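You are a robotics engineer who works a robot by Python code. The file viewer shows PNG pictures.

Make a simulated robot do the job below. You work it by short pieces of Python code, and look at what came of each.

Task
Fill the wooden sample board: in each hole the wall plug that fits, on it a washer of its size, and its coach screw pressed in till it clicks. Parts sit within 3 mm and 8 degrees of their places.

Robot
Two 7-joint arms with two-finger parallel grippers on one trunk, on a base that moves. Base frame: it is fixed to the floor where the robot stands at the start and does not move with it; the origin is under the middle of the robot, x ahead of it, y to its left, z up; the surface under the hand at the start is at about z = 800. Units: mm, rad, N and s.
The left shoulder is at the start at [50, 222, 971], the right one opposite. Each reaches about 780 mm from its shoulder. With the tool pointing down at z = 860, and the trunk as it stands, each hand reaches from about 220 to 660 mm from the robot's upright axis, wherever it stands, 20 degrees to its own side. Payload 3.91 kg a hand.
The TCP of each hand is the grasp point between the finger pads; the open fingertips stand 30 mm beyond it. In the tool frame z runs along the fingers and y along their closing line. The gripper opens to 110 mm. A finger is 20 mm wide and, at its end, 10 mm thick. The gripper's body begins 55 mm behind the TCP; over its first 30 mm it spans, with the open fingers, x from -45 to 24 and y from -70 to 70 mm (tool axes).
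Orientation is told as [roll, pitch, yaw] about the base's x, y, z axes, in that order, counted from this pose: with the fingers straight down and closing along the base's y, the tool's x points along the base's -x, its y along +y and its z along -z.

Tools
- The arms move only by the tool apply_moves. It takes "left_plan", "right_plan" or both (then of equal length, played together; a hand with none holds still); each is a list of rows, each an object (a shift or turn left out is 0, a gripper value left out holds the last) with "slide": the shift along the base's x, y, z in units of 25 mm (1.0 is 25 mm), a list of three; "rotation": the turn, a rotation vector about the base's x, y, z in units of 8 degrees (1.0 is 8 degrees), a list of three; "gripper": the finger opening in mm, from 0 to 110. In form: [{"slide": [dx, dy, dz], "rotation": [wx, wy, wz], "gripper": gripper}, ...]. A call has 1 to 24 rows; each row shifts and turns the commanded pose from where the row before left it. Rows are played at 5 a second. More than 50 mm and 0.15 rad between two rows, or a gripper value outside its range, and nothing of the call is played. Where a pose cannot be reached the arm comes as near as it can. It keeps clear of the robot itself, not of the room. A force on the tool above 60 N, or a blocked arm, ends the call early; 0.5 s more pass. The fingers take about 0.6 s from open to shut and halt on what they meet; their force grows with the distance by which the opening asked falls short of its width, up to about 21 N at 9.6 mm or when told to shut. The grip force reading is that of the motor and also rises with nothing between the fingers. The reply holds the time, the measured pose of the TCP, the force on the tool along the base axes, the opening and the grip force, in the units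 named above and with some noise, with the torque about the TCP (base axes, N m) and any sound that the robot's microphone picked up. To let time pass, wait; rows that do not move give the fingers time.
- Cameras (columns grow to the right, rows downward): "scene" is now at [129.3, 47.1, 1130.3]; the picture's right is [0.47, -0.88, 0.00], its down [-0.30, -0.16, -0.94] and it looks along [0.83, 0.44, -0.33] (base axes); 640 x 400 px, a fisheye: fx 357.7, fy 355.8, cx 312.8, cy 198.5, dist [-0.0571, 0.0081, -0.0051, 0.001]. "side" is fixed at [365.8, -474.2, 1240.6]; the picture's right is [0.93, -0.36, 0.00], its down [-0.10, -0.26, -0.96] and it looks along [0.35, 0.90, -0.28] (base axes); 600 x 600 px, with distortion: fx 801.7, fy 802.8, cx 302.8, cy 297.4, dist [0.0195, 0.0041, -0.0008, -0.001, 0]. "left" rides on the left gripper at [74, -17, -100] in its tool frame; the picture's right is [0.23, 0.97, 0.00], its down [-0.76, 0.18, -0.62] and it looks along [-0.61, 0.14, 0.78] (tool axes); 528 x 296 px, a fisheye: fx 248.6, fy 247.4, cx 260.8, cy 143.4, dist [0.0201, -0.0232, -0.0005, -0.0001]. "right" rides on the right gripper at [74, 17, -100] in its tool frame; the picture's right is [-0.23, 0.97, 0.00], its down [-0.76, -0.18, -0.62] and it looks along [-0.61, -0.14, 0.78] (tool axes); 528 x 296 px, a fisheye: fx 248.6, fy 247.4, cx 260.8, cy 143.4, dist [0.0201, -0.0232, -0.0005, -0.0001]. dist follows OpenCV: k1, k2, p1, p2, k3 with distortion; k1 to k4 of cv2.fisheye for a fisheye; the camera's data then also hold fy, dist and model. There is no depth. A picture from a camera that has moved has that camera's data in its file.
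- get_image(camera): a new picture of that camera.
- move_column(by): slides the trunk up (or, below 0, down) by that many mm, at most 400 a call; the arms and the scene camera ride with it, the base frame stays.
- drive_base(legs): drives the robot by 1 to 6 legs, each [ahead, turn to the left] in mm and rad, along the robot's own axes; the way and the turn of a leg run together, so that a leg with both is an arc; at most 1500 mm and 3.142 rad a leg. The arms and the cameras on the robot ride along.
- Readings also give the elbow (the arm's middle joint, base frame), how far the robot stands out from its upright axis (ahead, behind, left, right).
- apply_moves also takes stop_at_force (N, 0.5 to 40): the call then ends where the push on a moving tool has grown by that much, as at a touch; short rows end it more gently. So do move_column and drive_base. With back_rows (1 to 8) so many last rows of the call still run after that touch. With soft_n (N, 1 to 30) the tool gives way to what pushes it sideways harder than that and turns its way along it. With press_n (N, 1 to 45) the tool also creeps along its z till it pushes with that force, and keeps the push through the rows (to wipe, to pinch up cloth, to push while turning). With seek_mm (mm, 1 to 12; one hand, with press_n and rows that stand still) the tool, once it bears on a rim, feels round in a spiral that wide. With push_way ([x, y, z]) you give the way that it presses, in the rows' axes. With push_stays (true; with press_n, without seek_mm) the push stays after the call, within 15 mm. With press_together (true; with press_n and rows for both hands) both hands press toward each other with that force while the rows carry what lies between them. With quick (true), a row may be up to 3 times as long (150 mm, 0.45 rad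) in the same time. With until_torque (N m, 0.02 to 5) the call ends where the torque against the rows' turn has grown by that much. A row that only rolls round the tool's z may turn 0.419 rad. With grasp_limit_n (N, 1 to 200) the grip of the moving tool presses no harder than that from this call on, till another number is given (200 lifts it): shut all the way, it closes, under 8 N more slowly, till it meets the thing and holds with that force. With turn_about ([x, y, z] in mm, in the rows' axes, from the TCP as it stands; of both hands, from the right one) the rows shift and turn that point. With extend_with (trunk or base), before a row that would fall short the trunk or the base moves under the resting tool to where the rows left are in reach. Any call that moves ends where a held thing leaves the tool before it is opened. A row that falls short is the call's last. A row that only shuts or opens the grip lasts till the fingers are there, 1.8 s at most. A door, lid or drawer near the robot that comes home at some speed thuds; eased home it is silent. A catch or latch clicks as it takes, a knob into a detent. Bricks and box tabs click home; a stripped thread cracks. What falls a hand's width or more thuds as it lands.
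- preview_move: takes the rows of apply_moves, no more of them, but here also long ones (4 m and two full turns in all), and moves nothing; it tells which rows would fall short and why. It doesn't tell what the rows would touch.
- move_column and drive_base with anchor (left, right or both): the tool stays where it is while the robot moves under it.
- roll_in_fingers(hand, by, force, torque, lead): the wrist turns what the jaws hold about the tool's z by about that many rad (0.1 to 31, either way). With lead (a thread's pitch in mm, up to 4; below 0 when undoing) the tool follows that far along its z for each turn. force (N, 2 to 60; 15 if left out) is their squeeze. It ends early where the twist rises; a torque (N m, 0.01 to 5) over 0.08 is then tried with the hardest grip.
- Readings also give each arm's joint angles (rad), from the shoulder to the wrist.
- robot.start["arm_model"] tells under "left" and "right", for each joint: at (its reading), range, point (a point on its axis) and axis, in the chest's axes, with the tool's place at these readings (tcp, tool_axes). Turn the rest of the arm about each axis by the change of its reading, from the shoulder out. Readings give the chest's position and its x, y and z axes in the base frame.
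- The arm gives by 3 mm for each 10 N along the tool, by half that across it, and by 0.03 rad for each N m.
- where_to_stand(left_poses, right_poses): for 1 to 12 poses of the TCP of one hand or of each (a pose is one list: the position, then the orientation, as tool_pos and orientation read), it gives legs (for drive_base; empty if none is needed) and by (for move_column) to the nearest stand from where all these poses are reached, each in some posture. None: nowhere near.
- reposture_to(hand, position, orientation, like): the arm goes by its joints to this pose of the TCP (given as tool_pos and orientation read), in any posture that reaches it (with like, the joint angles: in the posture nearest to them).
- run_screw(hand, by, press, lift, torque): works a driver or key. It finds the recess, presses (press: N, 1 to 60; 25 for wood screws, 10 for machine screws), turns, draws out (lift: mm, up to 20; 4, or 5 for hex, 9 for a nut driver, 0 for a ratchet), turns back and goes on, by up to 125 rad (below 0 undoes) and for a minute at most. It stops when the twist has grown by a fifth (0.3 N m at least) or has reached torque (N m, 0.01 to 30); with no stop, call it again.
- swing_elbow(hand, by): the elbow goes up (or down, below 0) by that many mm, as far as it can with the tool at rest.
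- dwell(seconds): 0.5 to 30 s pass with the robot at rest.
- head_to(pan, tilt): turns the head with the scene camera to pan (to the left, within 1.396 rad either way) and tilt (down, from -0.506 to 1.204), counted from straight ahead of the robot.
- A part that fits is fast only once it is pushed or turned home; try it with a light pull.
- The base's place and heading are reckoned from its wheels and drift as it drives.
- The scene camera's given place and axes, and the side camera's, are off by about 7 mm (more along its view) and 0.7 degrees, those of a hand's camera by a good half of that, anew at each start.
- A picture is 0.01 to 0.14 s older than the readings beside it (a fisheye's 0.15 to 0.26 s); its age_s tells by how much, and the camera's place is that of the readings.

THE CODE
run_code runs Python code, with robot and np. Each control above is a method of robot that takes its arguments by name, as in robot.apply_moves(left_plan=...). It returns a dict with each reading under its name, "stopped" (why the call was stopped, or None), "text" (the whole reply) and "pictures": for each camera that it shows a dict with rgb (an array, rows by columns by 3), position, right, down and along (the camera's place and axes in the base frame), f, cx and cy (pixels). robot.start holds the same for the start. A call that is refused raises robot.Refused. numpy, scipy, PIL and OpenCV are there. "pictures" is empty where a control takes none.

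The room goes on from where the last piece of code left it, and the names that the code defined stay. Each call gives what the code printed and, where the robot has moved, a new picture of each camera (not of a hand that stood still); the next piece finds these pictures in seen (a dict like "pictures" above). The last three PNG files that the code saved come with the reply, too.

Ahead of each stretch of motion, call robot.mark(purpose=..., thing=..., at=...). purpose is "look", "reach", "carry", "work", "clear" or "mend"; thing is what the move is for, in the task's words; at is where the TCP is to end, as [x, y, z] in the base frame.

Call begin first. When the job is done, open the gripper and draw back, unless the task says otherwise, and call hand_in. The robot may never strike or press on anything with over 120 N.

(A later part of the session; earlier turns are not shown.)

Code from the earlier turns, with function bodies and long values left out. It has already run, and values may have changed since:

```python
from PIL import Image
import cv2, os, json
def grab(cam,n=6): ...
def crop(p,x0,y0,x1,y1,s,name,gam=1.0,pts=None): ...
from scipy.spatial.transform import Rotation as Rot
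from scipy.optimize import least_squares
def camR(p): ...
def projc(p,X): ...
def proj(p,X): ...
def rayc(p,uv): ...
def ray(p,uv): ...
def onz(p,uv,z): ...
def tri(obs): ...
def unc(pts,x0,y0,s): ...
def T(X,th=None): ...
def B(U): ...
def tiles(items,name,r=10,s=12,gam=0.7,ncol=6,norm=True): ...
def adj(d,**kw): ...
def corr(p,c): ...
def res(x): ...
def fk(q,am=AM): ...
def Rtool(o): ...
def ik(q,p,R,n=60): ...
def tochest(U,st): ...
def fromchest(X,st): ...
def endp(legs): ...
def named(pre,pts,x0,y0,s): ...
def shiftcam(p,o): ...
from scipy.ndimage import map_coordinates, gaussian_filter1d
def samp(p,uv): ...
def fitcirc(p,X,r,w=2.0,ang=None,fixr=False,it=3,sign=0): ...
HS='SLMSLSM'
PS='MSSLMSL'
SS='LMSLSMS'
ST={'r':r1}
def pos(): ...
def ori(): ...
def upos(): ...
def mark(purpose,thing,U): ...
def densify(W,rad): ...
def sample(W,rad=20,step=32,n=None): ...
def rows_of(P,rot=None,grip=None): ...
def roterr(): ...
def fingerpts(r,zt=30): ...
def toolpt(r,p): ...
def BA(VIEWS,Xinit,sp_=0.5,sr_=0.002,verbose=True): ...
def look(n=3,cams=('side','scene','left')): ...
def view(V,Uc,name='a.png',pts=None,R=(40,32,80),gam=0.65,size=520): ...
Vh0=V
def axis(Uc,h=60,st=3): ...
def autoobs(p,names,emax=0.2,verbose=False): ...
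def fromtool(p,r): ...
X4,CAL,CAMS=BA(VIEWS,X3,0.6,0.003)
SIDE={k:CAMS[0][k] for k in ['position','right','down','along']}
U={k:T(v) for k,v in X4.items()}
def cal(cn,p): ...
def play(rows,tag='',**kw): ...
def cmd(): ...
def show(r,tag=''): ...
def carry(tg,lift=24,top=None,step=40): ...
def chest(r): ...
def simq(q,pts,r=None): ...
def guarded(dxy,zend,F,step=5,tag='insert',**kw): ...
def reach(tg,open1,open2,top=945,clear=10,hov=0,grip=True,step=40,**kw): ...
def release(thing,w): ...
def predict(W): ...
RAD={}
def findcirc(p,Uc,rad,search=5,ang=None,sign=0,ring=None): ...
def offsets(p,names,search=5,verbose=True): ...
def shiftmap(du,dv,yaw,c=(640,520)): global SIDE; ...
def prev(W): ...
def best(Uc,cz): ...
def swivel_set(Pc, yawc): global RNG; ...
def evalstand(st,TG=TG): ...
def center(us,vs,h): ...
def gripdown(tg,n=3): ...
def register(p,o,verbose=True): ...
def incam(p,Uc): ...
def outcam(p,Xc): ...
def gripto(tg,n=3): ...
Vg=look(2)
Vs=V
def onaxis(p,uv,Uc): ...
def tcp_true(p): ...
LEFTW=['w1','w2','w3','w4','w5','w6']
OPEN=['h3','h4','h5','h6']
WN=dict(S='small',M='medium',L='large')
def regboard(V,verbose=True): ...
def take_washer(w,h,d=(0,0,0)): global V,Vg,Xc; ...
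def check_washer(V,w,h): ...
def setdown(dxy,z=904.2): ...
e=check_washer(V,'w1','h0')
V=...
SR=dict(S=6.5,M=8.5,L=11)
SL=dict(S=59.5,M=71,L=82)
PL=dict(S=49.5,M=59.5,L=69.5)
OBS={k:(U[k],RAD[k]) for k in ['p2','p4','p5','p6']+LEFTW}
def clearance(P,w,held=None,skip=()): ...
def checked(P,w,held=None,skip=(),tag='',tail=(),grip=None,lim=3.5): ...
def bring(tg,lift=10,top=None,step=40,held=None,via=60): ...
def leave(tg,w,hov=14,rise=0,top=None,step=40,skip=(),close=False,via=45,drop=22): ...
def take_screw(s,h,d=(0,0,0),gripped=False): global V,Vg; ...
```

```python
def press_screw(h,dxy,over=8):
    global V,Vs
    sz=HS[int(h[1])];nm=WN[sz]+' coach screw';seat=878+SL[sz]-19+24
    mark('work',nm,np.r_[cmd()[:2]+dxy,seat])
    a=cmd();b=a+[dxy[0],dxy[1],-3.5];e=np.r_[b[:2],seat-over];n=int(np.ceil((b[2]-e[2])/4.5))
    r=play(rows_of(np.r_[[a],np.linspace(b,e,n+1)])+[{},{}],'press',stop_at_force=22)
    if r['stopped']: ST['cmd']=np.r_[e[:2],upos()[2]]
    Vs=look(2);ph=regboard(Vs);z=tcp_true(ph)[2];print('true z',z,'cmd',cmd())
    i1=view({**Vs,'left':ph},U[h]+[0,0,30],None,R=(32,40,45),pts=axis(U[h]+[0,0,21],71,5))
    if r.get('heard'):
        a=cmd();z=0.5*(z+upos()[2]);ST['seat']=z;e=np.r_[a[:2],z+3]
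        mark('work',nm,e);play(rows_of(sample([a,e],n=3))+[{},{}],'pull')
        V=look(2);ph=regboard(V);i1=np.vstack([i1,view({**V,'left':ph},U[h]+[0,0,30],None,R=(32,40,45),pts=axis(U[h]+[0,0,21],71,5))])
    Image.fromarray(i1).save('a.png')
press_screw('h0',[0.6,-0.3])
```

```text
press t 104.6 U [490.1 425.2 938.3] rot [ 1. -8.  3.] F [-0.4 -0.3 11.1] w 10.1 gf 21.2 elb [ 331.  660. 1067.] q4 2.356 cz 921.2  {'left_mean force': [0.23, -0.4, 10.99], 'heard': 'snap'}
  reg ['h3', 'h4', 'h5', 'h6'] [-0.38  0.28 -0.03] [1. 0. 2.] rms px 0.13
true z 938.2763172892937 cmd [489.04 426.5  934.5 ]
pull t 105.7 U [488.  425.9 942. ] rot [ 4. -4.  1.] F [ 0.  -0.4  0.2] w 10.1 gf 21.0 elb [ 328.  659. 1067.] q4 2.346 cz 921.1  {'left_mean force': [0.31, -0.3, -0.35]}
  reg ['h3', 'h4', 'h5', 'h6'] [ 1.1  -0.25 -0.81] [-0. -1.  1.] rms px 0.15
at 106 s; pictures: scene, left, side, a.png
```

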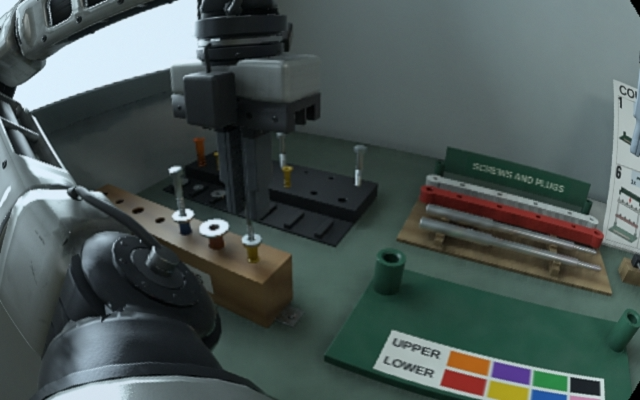

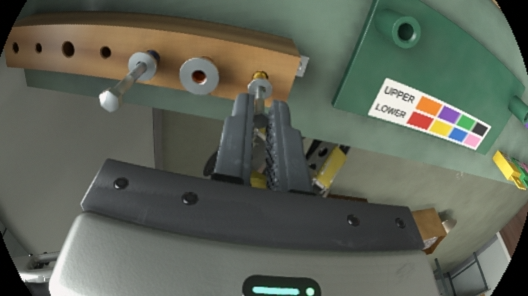

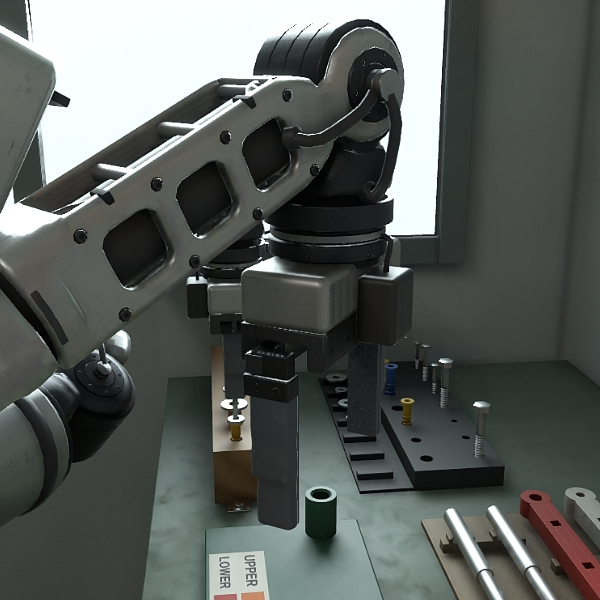

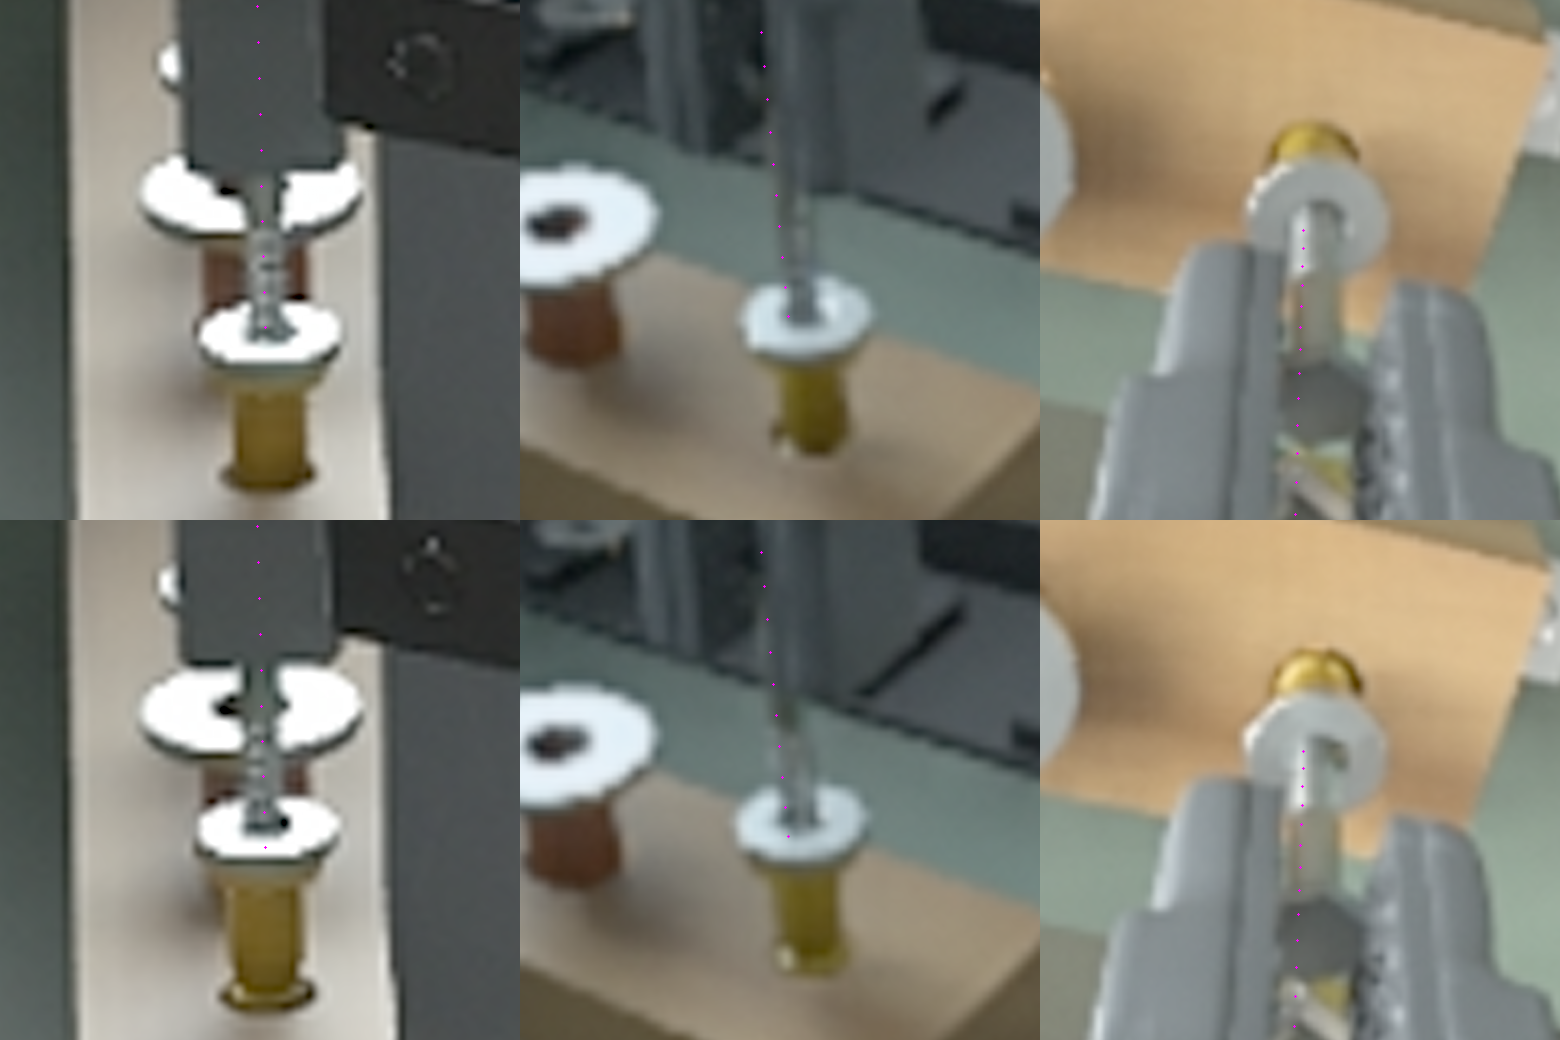

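```python
def finish_screw(h,w):
    i=int(h[1]);sz=HS[i];nm=WN[sz]+' coach screw';a=cmd();e=np.r_[a[:2],ST['seat']-0.7]
    mark('work',nm,e);play(rows_of(np.array([a,(a+e)/2,e])),'reseat');release(nm,w)
    OBS['c%d'%i]=(U[h]+[0,0,21+SL[sz]-19],SR[sz])
finish_screw('h0',30)
tg=U['s0']+[0.3,-0.2,24];mark('reach','large coach screw',tg)
leave(tg,35,close=True,skip=('s0',),top=950)
take_screw('s0','h1',gripped=True)
```

```text
reseat t 106.4 U [489.3 426.9 938.4] rot [ 4. -6.  1.] F [-0.1 -0.8  2. ] w 10.1 gf 21.8 elb [ 330.  656. 1065.] q4 2.354 cz 921.2  
release t 107.0 U [488.5 425.2 938.1] rot [ 4. -6.  1.] F [-0.7  0.8 -0.1] w 30.1 gf 0.1 elb [ 331.  658. 1067.] q4 2.358 cz 921.1  {'left_mean force': [-0.32, 0.16, 0.8]}
  clear [('c0', 10.4), ('b1', 27.6), ('b0', 27.7)]
reach t 110.3 U [758.3 425.3 907.1] rot [-0. -5. -0.] F [-0.1 -0.4 -0.3] w 18.5 gf 21.4 elb [ 508.  564. 1093.] q4 1.463 cz 921.2  {'left_mean force': [0.27, -0.14, 0.11]}
  clear [('b1', 7.0), ('board', 28.0), ('c2', 28.1)]
carry t 113.6 U [489.3 472.3 989.3] rot [ 2. -5. -0.] F [ 0.6 -0.3 -1.3] w 18.5 gf 21.4 elb [ 307.  662. 1058.] q4 2.155 cz 921.2  {'left_mean force': [0.2, 0.02, -0.55]}
  reg ['h3', 'h4', 'h5', 'h6'] [-0.73  0.72  0.89] [ 1.  1. -1.] rms px 0.09
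tcp-cmd [-0.24  0.58 -0.76]
at 114 s; pictures: scene, left, side, a.png
```

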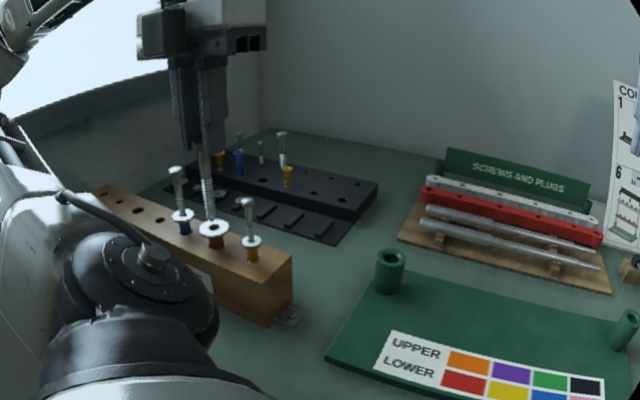

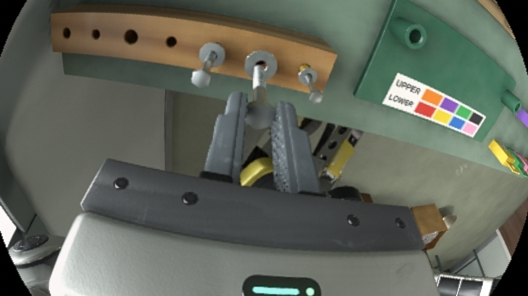

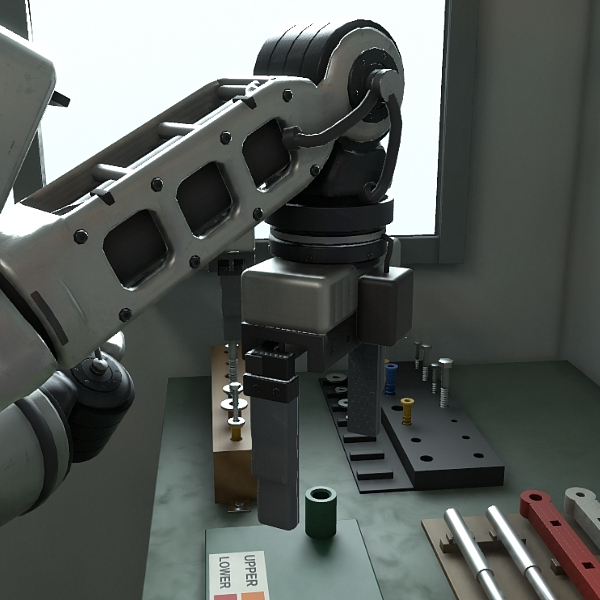

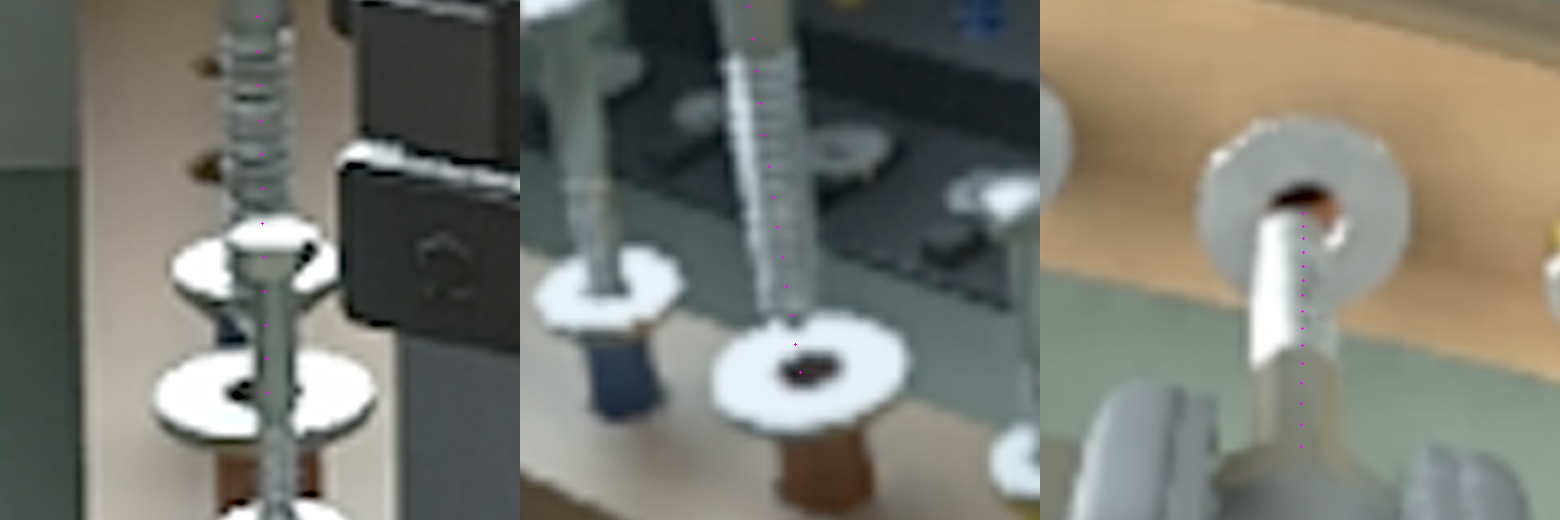

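```python
press_screw('h1',[0.2,-0.9])
```

```text
press t 115.8 U [489.  471.3 961.2] rot [ 3. -7.  2.] F [ 0.   0.2 11.5] w 18.5 gf 21.0 elb [ 307.  668. 1046.] q4 2.255 cz 921.2  {'left_mean force': [0.07, 0.36, 11.61], 'heard': 'snap'}
  reg ['h3', 'h4', 'h5', 'h6'] [-0.04  0.18 -0.22] [-1. -0. -0.] rms px 0.07
true z 960.9910060718647 cmd [488.86 471.72 957.  ]
pull t 116.9 U [490.2 472.  964.2] rot [ 1. -4. -0.] F [-0.6  0.3 -0.6] w 18.5 gf 20.8 elb [ 306.  668. 1048.] q4 2.243 cz 921.1  {'left_mean force': [-0.01, -0.35, -0.71]}
  reg ['h4', 'h5', 'h6'] [-0.78 -0.3  -0.48] [-1.  0.  1.] rms px 0.04
at 117 s; pictures: scene, left, side, a.png
```

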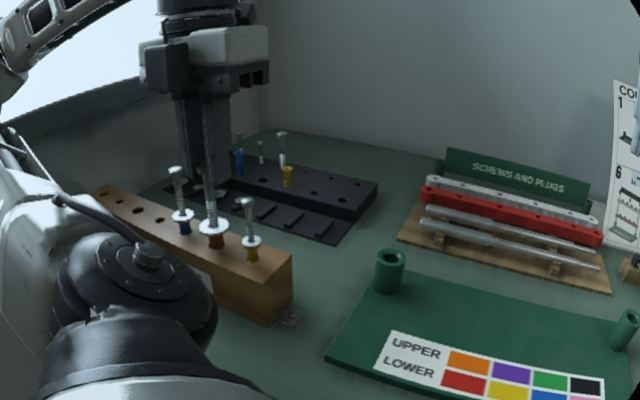

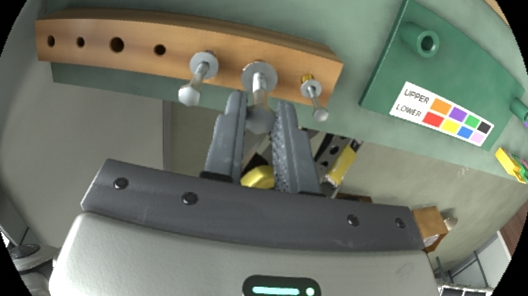

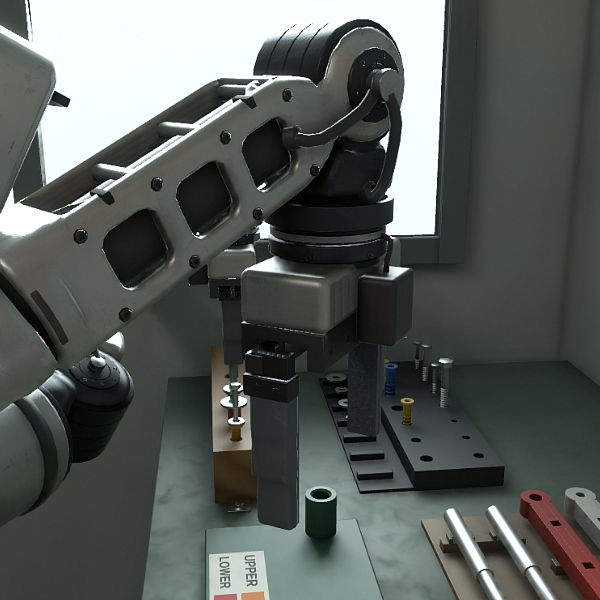

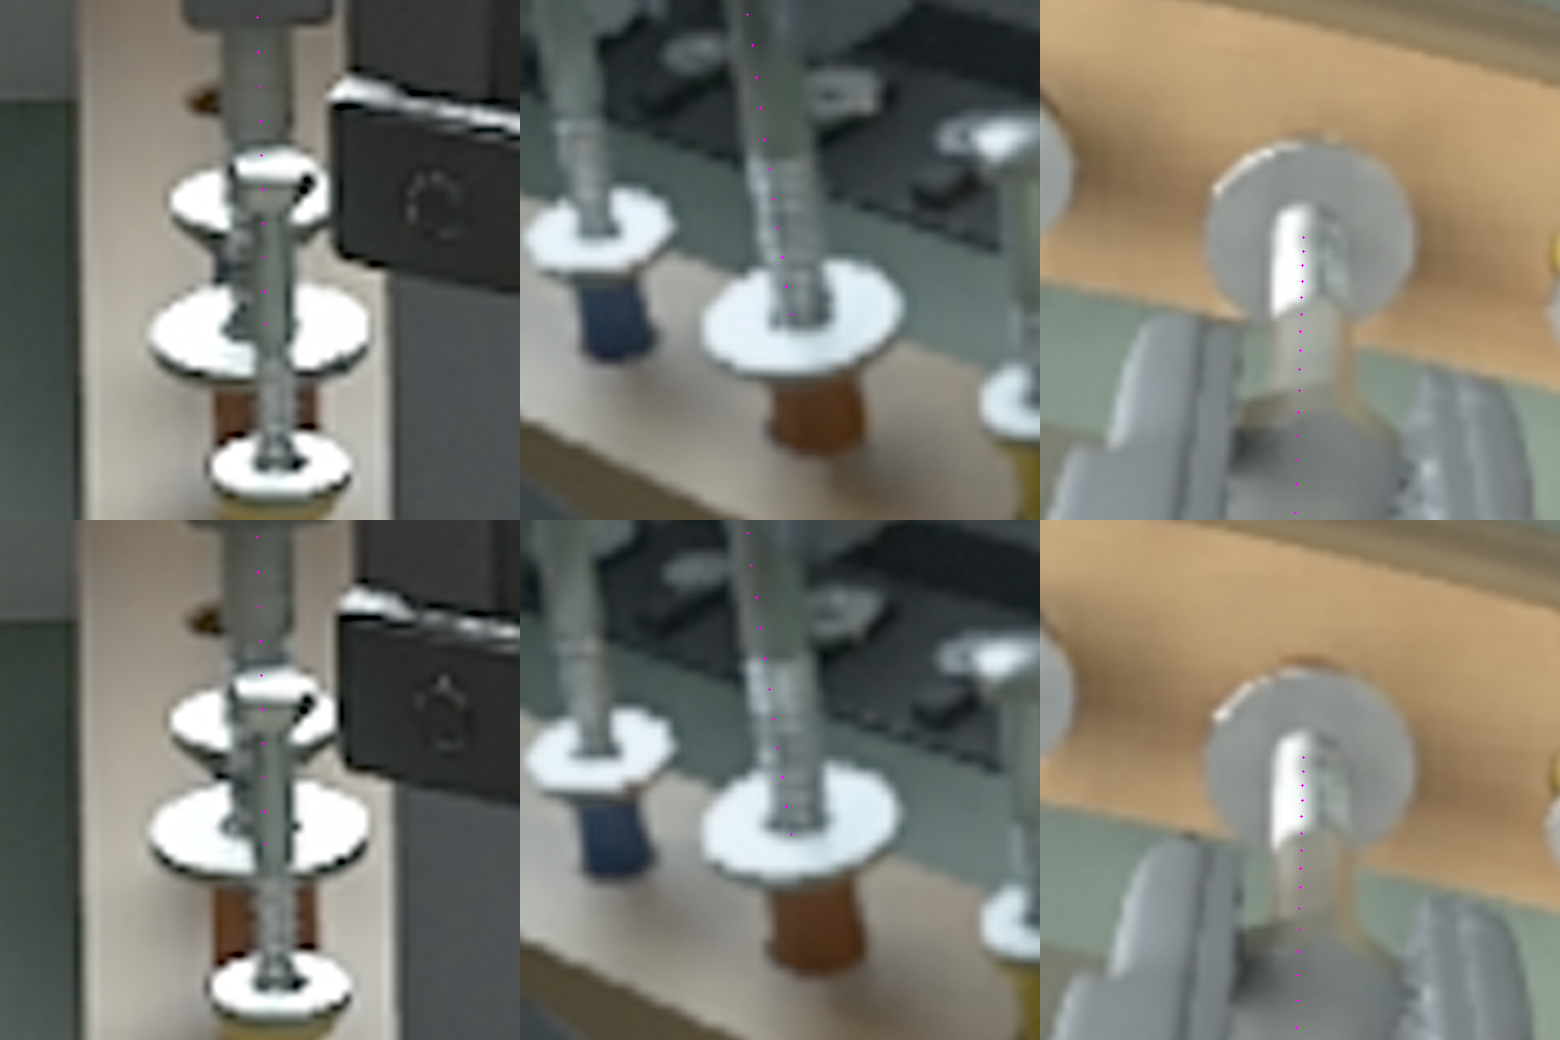

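```python
crop(V['left'],225,105,385,205,8,'a.png',0.6)
# the two column rails seen in an earlier picture, taken as symmetric about the chest's x axis
c,Rc=chest(Vh0['r']);p=Vh0['left']
o_=Rc.T@(p['position']-c);dl=Rc.T@ray(p,unc((232,305),230,110,8));dr=Rc.T@ray(p,unc((840,562),230,110,8))
for x in (-100,-50,0,50,100,150):
    print(x,o_+dl*(x-o_[0])/dl[0],o_+dr*(x-o_[0])/dr[0])
TG2=[('h3',902),('h3',973),('h4',996),('h4',902),('h6',902),('h6',985),('s6',882),('s6',930)]
u0,v0,h0_=170.3,238,-0.564
for legs in ([[60,0],[0,.3]],[[45,0],[20,.3]],[[55,0],[15,.35]],[[0,-.15],[50,0],[10,.5]],[[40,0],[10,.22]]):
    e=endp(legs);uc,vc=np.array([u0,v0])+T([e[0],e[1],0],-h0_)[:2];h=h0_+e[2]
    for z in (921,971):
        print(legs,z,np.round([uc,vc]),round(h,2),fromchest([50,222.2,0],(uc,vc,h,z)).round(),evalstand((uc,vc,h,z),TG2))
```

```text
-100 [-100.     73.34 -514.83] [-100.   -237.9  -516.49]
-50 [ -50.    100.49 -445.64] [ -50.   -174.31 -447.11]
0 [   0.    127.64 -376.45] [   0.   -110.71 -377.73]
50 [  50.    154.79 -307.26] [  50.    -47.11 -308.34]
100 [ 100.    181.94 -238.08] [ 100.     16.49 -238.96]
150 [ 150.    209.09 -168.89] [ 150.     80.09 -169.58]
[[60, 0], [0, 0.3]] 921 [221. 206.] -0.26 [327. 407. 921.] [(0.23, 694), (0.15, 670), (0.08, 646), (0.19, 685), (0.18, 684), (0.12, 653), (0.42, 649), (0.31, 632)]
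[[60, 0], [0, 0.3]] 971 [221. 206.] -0.26 [327. 407. 971.] [(0.14, 699), (0.21, 689), (0.13, 671), (0.23, 692), (0.22, 686), (0.15, 672), (0.5, 660), (0.43, 650)]
[[45, 0], [20, 0.3]] 921 [227. 206.] -0.26 [333. 407. 921.] [(0.22, 693), (0.14, 670), (0.07, 645), (0.19, 684), (0.16, 682), (0.11, 652), (0.43, 654), (0.32, 638)]
[[45, 0], [20, 0.3]] 971 [227. 206.] -0.26 [333. 407. 971.] [(0.12, 698), (0.2, 688), (0.12, 670), (0.21, 690), (0.2, 685), (0.14, 671), (0.51, 664), (0.43, 654)]
[[55, 0], [15, 0.35]] 921 [231. 203.] -0.21 [327. 409. 921.] [(0.24, 695), (0.17, 670), (0.11, 659), (0.21, 692), (0.22, 685), (0.13, 654), (0.41, 651), (0.31, 634)]
[[55, 0], [15, 0.35]] 971 [231. 203.] -0.21 [327. 409. 971.] [(0.13, 700), (0.24, 690), (0.17, 682), (0.25, 693), (0.26, 690), (0.18, 681), (0.49, 662), (0.41, 652)]
[[0, -0.15], [50, 0], [10, 0.5]] 921 [217. 201.] -0.21 [313. 407. 921.] [(0.27, 699), (0.19, 679), (0.13, 658), (0.24, 692), (0.25, 686), (0.14, 665), (0.38, 637), (0.27, 616)]
[[0, -0.15], [50, 0], [10, 0.5]] 971 [217. 201.] -0.21 [313. 407. 971.] [(0.17, 701), (0.26, 690), (0.2, 682), (0.29, 696), (0.28, 692), (0.22, 682), (0.45, 649), (0.38, 638)]
[[40, 0], [10, 0.22]] 921 [213. 212.] -0.34 [335. 405. 921.] [(0.18, 685), (0.09, 669), (0.04, 646), (0.14, 682), (0.14, 674), (0.05, 652), (0.43, 652), (0.34, 636)]
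[[40, 0], [10, 0.22]] 971 [213. 212.] -0.34 [335. 405. 971.] [(0.13, 693), (0.14, 687), (0.1, 669), (0.18, 685), (0.15, 683), (0.11, 670), (0.53, 662), (0.44, 653)]
at 117 s; pictures: a.png
```

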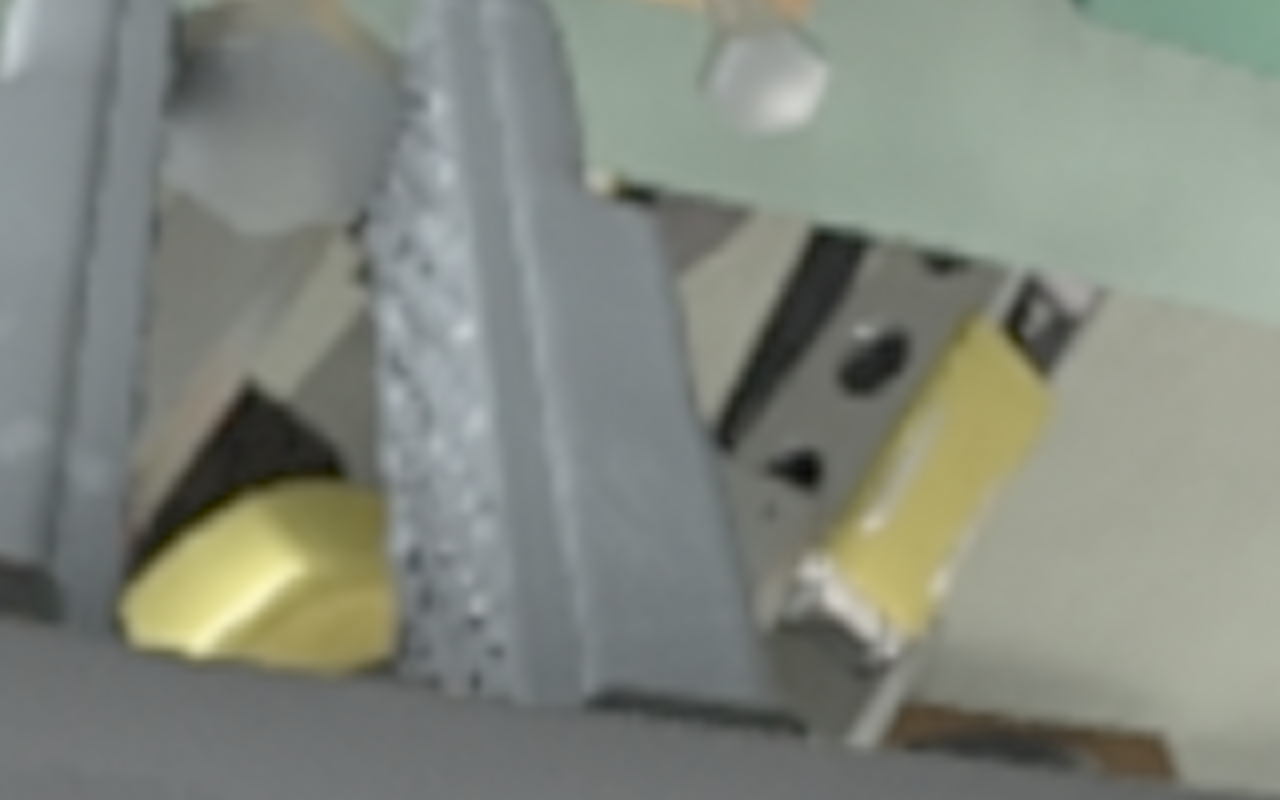

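```python
Vlast=V
finish_screw('h1',32)
mark('clear','large coach screw',upos()+[0,0,50])
r=show(robot.move_column(by=50),'column')
mark('reach','small wall plug',U['p2']+[0,0,27])
r=show(robot.drive_base(legs=[[60.0,0.0],[15.0,0.32]]),'drive');print(r['robot x, y, heading'],T(r['chest position']),r['left_joint angles'])
V=look(4)
allU=np.array([U[k] for k in OPEN+LEFTW+['p2','p4','p5','p6','s3','s4','s5','s6']])
crop(V['left'],0,0,420,190,3.6,'a.png',0.7,proj(V['left'],B(allU)))
crop(V['scene'],120,120,500,400,4,'b.png',0.7,proj(V['scene'],B(allU)))
o=offsets(V['left'],OPEN,8);o2=offsets(V['scene'],OPEN+LEFTW+['p2'],8)
```

```text
reseat t 117.5 U [489.7 470.9 961.9] rot [ 1. -6. -0.] F [-0.2 -0.1  1.8] w 18.5 gf 20.6 elb [ 308.  670. 1046.] q4 2.253 cz 921.2  
release t 118.1 U [489.3 471.8 960.6] rot [ 1. -6. -0.] F [-0.2  0.6 -0.4] w 32.4 gf 0.1 elb [ 308.  670. 1046.] q4 2.257 cz 921.1  {'left_mean force': [-0.1, -0.03, 0.95]}
column t 119.4 U [ 488.8  471.8 1009.6] rot [ 1. -6. -0.] F [0.5 0.  0.2] w 32.4 gf 0.0 elb [ 307.  668. 1094.] q4 2.26 cz 971.6  
drive t 121.5 U [ 464.8  521.7 1010.4] rot [  4.  -4. 321.] F [0.2 0.1 1.1] w 32.4 gf 0.0 elb [ 228.  652. 1096.] q4 2.26 cz 971.5  
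[279.4, 132.1, -0.505] [234.47 201.82 971.5 ] [1.023, 2.358, -0.295, 2.26, -0.689, 1.887, 0.874]
   h3 [ 1.96 -1.18] d 10.8 e 0.05 
   h3 [ 1.22 -1.95] d 10.8 e 0.08 
   h4 [ 1.38 -1.84] d 15.9 e 0.12 
   h5 [ 0.97 -3.16] d 9.6 e 0.20 
   h6 [ 1.72 -2.6 ] d 13.1 e 0.14 
   w3 [ 0.66 -2.81] d 18.6 e 0.11 
   w4 [ 0.99 -2.83] d 24.4 e 0.18 
   w5 [ 1.36 -3.03] d 18.1 e 0.35 x
   w6 [ 1.46 -2.53] d 30.2 e 0.14 
   p2 [ 0.64 -2.33] d 16.4 e 0.10
at 122 s; pictures: scene, right, left, side, a.png, b.png
```

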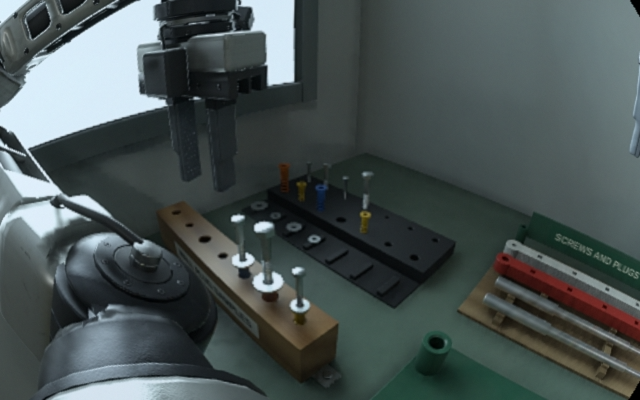

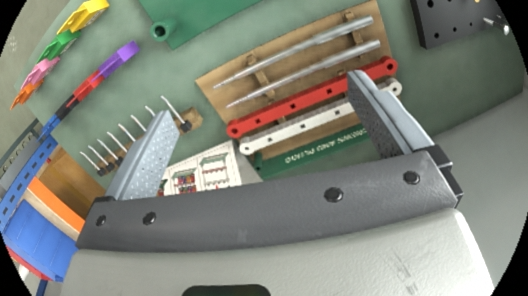

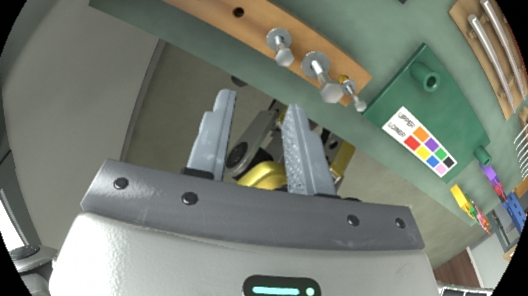

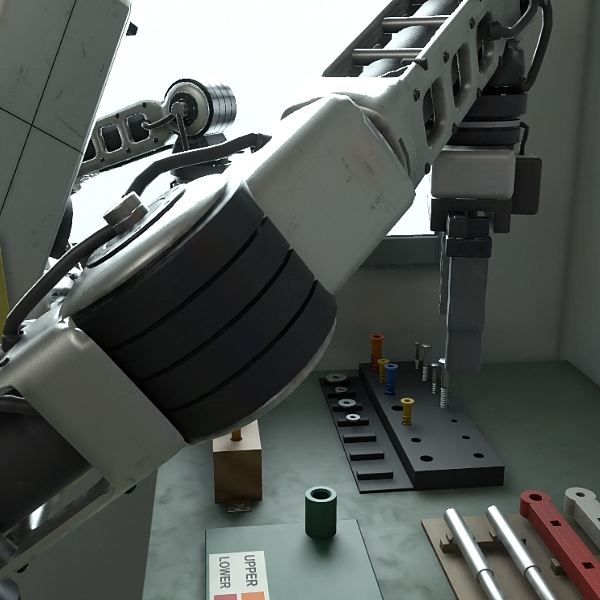

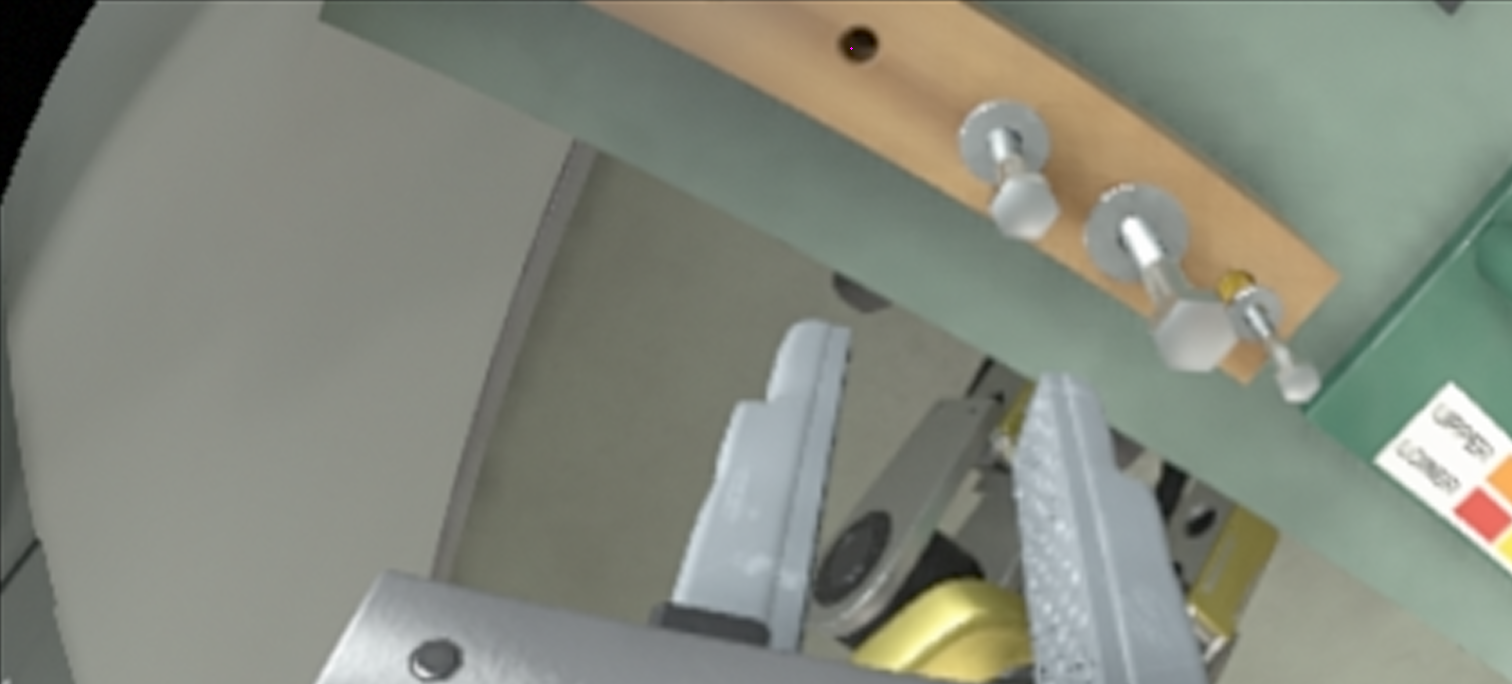

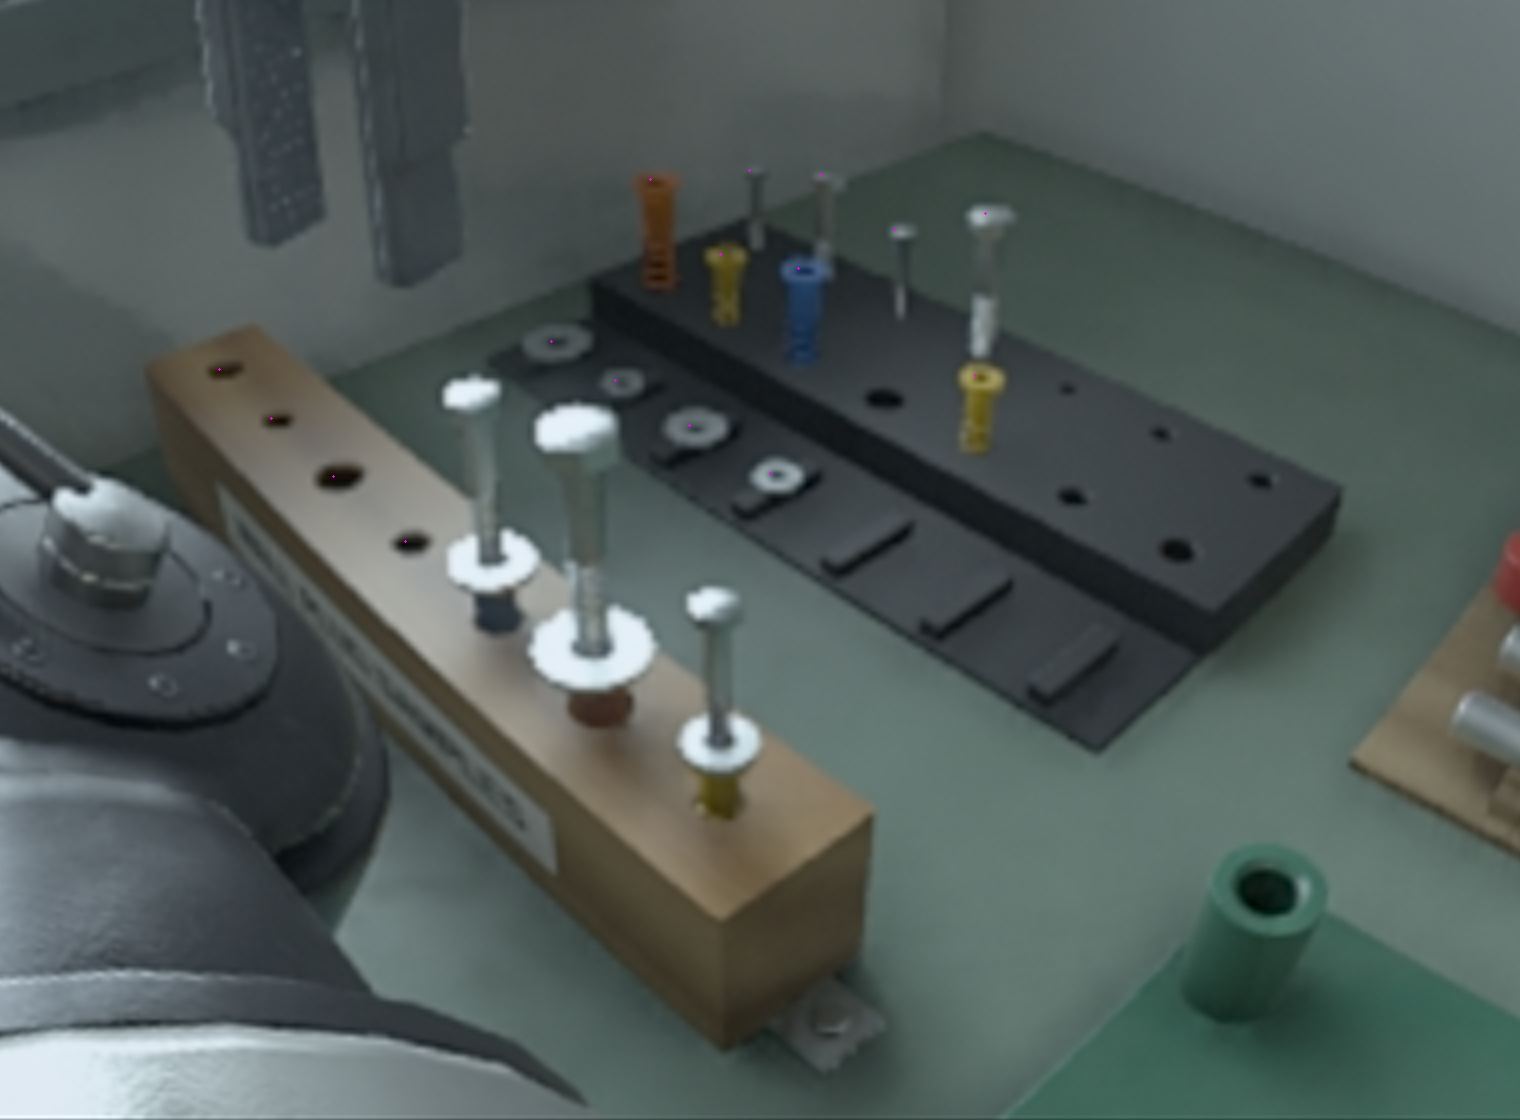

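```python
ps=register(V['scene'],o2);SCENE={k:ps[k] for k in ['position','right','down','along']};SCZ=ST['r']['chest position'][2]
def cal(cn,p):
    if cn=='side': return {**p,**SIDE}
    if cn=='scene': return {**p,**SCENE}
    return corr(fromtool(p,ST['r']),CAL[cn])
ST['cmd']=upos()
a=cmd();tg=U['p2']+[0,0,27.2];e=tg+[0,0,16]
P=sample([a,[a[0]+90,a[1],a[2]-5],[e[0],e[1],950],e],rad=[(60,60),(70,45)],step=40)
assert clearance(P,33)>5
rows=rows_of(P);n=len(rows);t=np.linspace(0,1,n-2);w=np.r_[np.diff(3*t**2-2*t**3),0,0,0]
for row,wi in zip(rows,w): row['rotation']=[0,0,float(-0.324*wi/np.radians(8))]
pv=robot.preview_move(left_plan=rows)['text'];assert pv.startswith('every'),pv
r=play(rows+[{},{}],'reach')
V=look(3)
o=offsets(V['left'],['p2','p4','p5','p6']+LEFTW);ph=register(V['left'],o);print(tcp_true(ph)-cmd())
view(V,U['p2'],R=(30,30,70),pts=[U['p2']]);
```

```text
reg ['h3', 'h4', 'h5', 'h6', 'w3', 'w4', 'w6', 'p2'] [-0.5  0.4  0.3] [1. 0. 3.] rms px 0.12
  clear [('p2', 11.2), ('c1', 31.5), ('s3', 39.5)]
reach t 124.2 U [697.4 519.6 894.6] rot [-2. -6. -1.] F [-0.1  0.2  0.6] w 32.4 gf 0.0 elb [ 438.  644. 1115.] q4 1.806 cz 971.6  {'left_mean force': [0.02, 0.17, -0.4]}
   p2 [-0.84  0.49] d 16.3 e 0.08 
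   p4 [-1.58  1.4 ] d 18.7 e 0.10 
   p5 [-1.38  1.93] d 16.4 e 0.07 
   p6 [-2.02  2.52] d 21.2 e 0.09 
   w3 [-0.57  1.13] d 17.6 e 0.21 
   w4 [-0.85  0.91] d 24.4 e 0.07 
   w5 [-1.    1.05] d 18.3 e 0.05 
   w6 [-1.52  1.61] d 30.3 e 0.07 
  reg ['p2', 'p4', 'p5', 'p6', 'w3', 'w4', 'w5', 'w6'] [ 1.49 -0.57 -1.63] [-3.  7. -3.] rms px 0.15
[-0.49  0.73 -0.57]
at 124 s; pictures: scene, left, side, a.png
```

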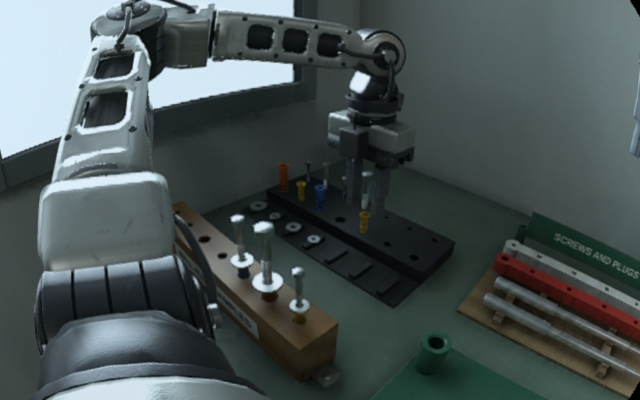

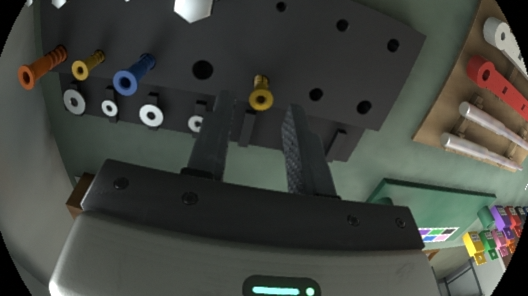

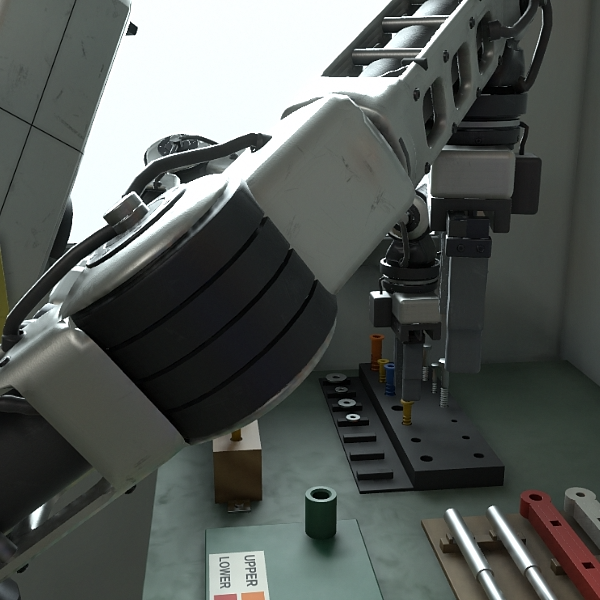

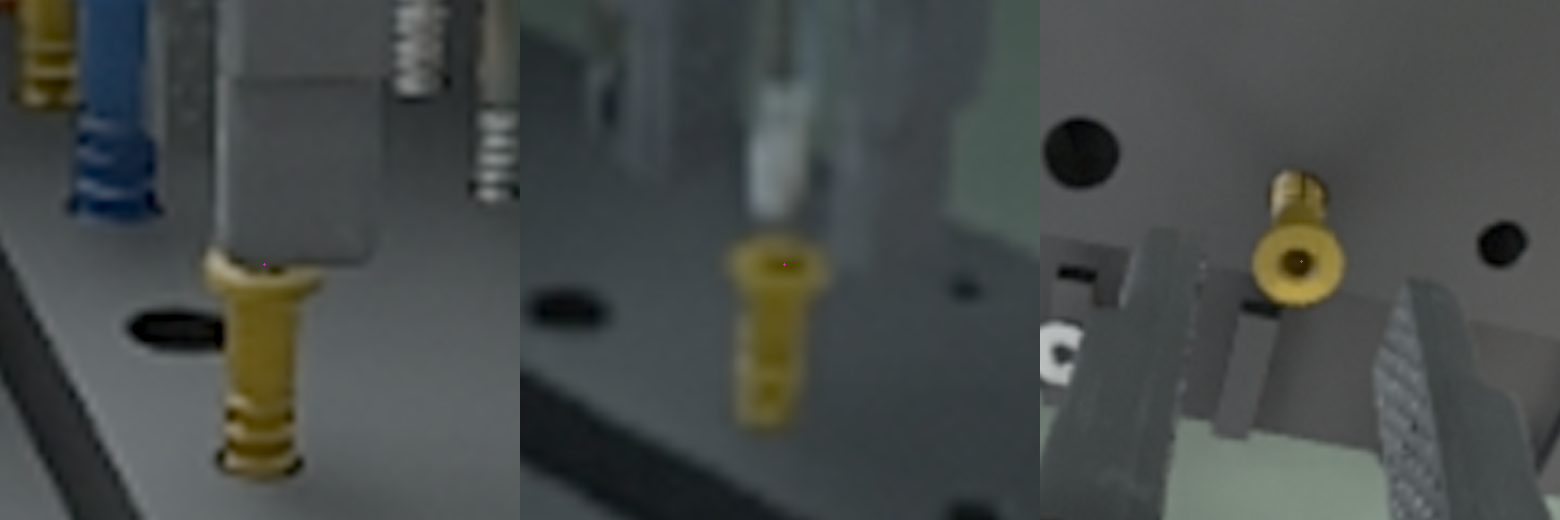

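```python
ST['cmd']=cmd()+[-0.4,0.3,0]
# board top edges as extra landmarks, in a frame along the hole line
E0=U['h0'].copy();EV=(U['h6']-U['h0']);EV[2]=0;EV/=np.linalg.norm(EV);EU=np.array([EV[1],-EV[0],0])
EDGE={'far':25.0,'near':-25.0,'end':303.0}
def edgepts():
    out=[]
    for k in('far','near'): out+=[(k,E0+EDGE[k]*EU+s*EV,EU) for s in np.arange(20,296,8.)]
    out+=[('end',E0+s*EU+EDGE['end']*EV,EV) for s in np.arange(-20,21,4.)]
    return out
def edgeobs(p):
    res=[]
    for k,X,n in edgepts():
        q=proj(p,B(X))
        if not(25<q[0]<500 and 6<q[1]<150) or (200<q[0]<320 and q[1]>85): continue
        s=np.linspace(-3.5,3.5,57);v=samp(p,proj(p,B(X+s[:,None]*n))[None])[0]
        g=np.linalg.norm(gaussian_filter1d(v,2.5,axis=0,order=1,mode='nearest'),axis=1);w=np.clip(g-.6*g.max(),0,None)
        if g.max()<0.5: continue
        res.append((k,X,n,(w*s).sum()/w.sum()))
    return res
pl=regboard(Vlast);eo=edgeobs(pl)
for k in EDGE:
    d=np.array([x[3] for x in eo if x[0]==k]);print(k,len(d),np.median(d),d.round(1));EDGE[k]+=np.median(d)
def regboard(V,verbose=True):
    p=V['left'];o=offsets(p,OPEN,3,verbose=False);ks=list(o);eo=edgeobs(p)
    uv=proj(p,B(np.array([o[k] for k in ks]))) if ks else None
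    X=np.array([x[1] for x in eo]);N=np.array([x[2] for x in eo]);rays=rayc(p,proj(p,B(X+N*np.array([x[3] for x in eo])[:,None])))
    def mk(x):
        q=dict(p);q['position']=p['position']+B(x[:3]);R=Rot.from_rotvec(B(x[3:6])).as_matrix()
        for k in ['right','down','along']:q[k]=R@p[k]
        return q
    def res(x):
        q=mk(x);d=T(rays@camR(q).T);c=T(q['position']);Y=c+d*((E0[2]-c[2])/d[:,2])[:,None]
        return np.r_[((Y-X)*N).sum(1)/0.5,((proj(q,B(np.array([U[k] for k in ks])))-uv)/0.25).ravel() if ks else [],x[:3]/2,x[3:]/0.004]
    s=least_squares(res,np.zeros(6),x_scale=[1,1,1,.003,.003,.003],loss='cauchy')
    if verbose: print('  reg',ks,len(eo),s.x[:3],(s.x[3:]*1000).round(),'edge med %.2f'%(0.5*np.median(np.abs(s.fun[:len(eo)]))))
    return mk(s.x)
def view2(V,ph,Uc,pts,name='a.png',R=(32,42)):
    return view({'scene':V['scene'],'left':ph},Uc,name,pts,R=(0,)+R,size=640)
def take_plug(s,h,gripped=True):
    global V
    sz=PS[int(s[1])];assert sz==HS[int(h[1])]
    if not gripped: gripto(U[s]+[0,0,27.2])
    r=ST['r'];OBS.pop(s,None);OPEN.remove(h)
    if abs(r['left_grip_width']-dict(S=14.9,M=17.6,L=20.1)[sz])>1.2: print('BAD GRIP');V=look(2);view(V,U[s],R=(30,30,50));return
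    tg=np.r_[U[h][:2],857+PL[sz]+27.2+8]
    mark('carry',WN[sz]+' wall plug',np.r_[tg[:2],902]);bring(tg,lift=24,top=tg[2]+8,held=(7,PL[sz]+27.2))
    V=look(3,('scene','left'));ph=regboard(V);print('tcp-cmd',tcp_true(ph)-cmd())
    view2(V,ph,U[h]+[0,0,22],axis(U[h],71,5))
take_plug('p2','h3',False)
```

```text
reg ['h4', 'h5', 'h6'] [-0.78 -0.3  -0.48] [-1.  0.  1.] rms px 0.04
far 35 0.005278689550981718 [-0.3 -0.  -0.1  0.1  0.  -0.   0.  -0.1 -0.1 -0.2 -0.1  0.   0.   0.  -0.  -0.1 -0.  -0.  -0.  -0.   0.1  0.1  0.   0.1  0.1  0.  -0.1  0.   0.   0.1  0.2
  0.3 -0.1 -0.1  0.1]
near 27 -0.5012771373088973 [-0.3 -0.6  0.4 -0.3 -0.3 -0.7 -0.5 -0.5 -0.7 -0.2 -0.6 -0.5 -0.2 -0.5 -0.7 -0.5 -0.3 -0.3 -0.5 -0.6 -0.6 -0.4 -0.6 -0.4 -0.6 -0.1 -0.2]
end 11 0.9011050414951325 [0.3 1.1 0.7 0.4 1.3 0.9 0.6 1.  1.1 0.9 0.7]
grip t 125.7 U [697.2 518.2 877.7] rot [-2. -6. -1.] F [ 1.1 -0.2  0.5] w 15.1 gf 21.4 elb [ 441.  647. 1111.] q4 1.826 cz 971.6  
  clear [('board', 8.0), ('c2', 14.9), ('b2', 27.0)]
carry t 128.4 U [486.7 564.2 942.4] rot [ 2. -6. -2.] F [ 0.1  0.8 -0.6] w 15.1 gf 20.9 elb [ 216.  656. 1080.] q4 2.318 cz 971.6  {'left_mean force': [-0.33, 0.05, -0.39]}
  reg ['h4', 'h5', 'h6'] 67 [1.05 0.31 0.03] [ 1. -1. -1.] edge med 0.09
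tcp-cmd [-0.78 -0.27  0.66]
at 128 s; pictures: scene, left, side, a.png
```

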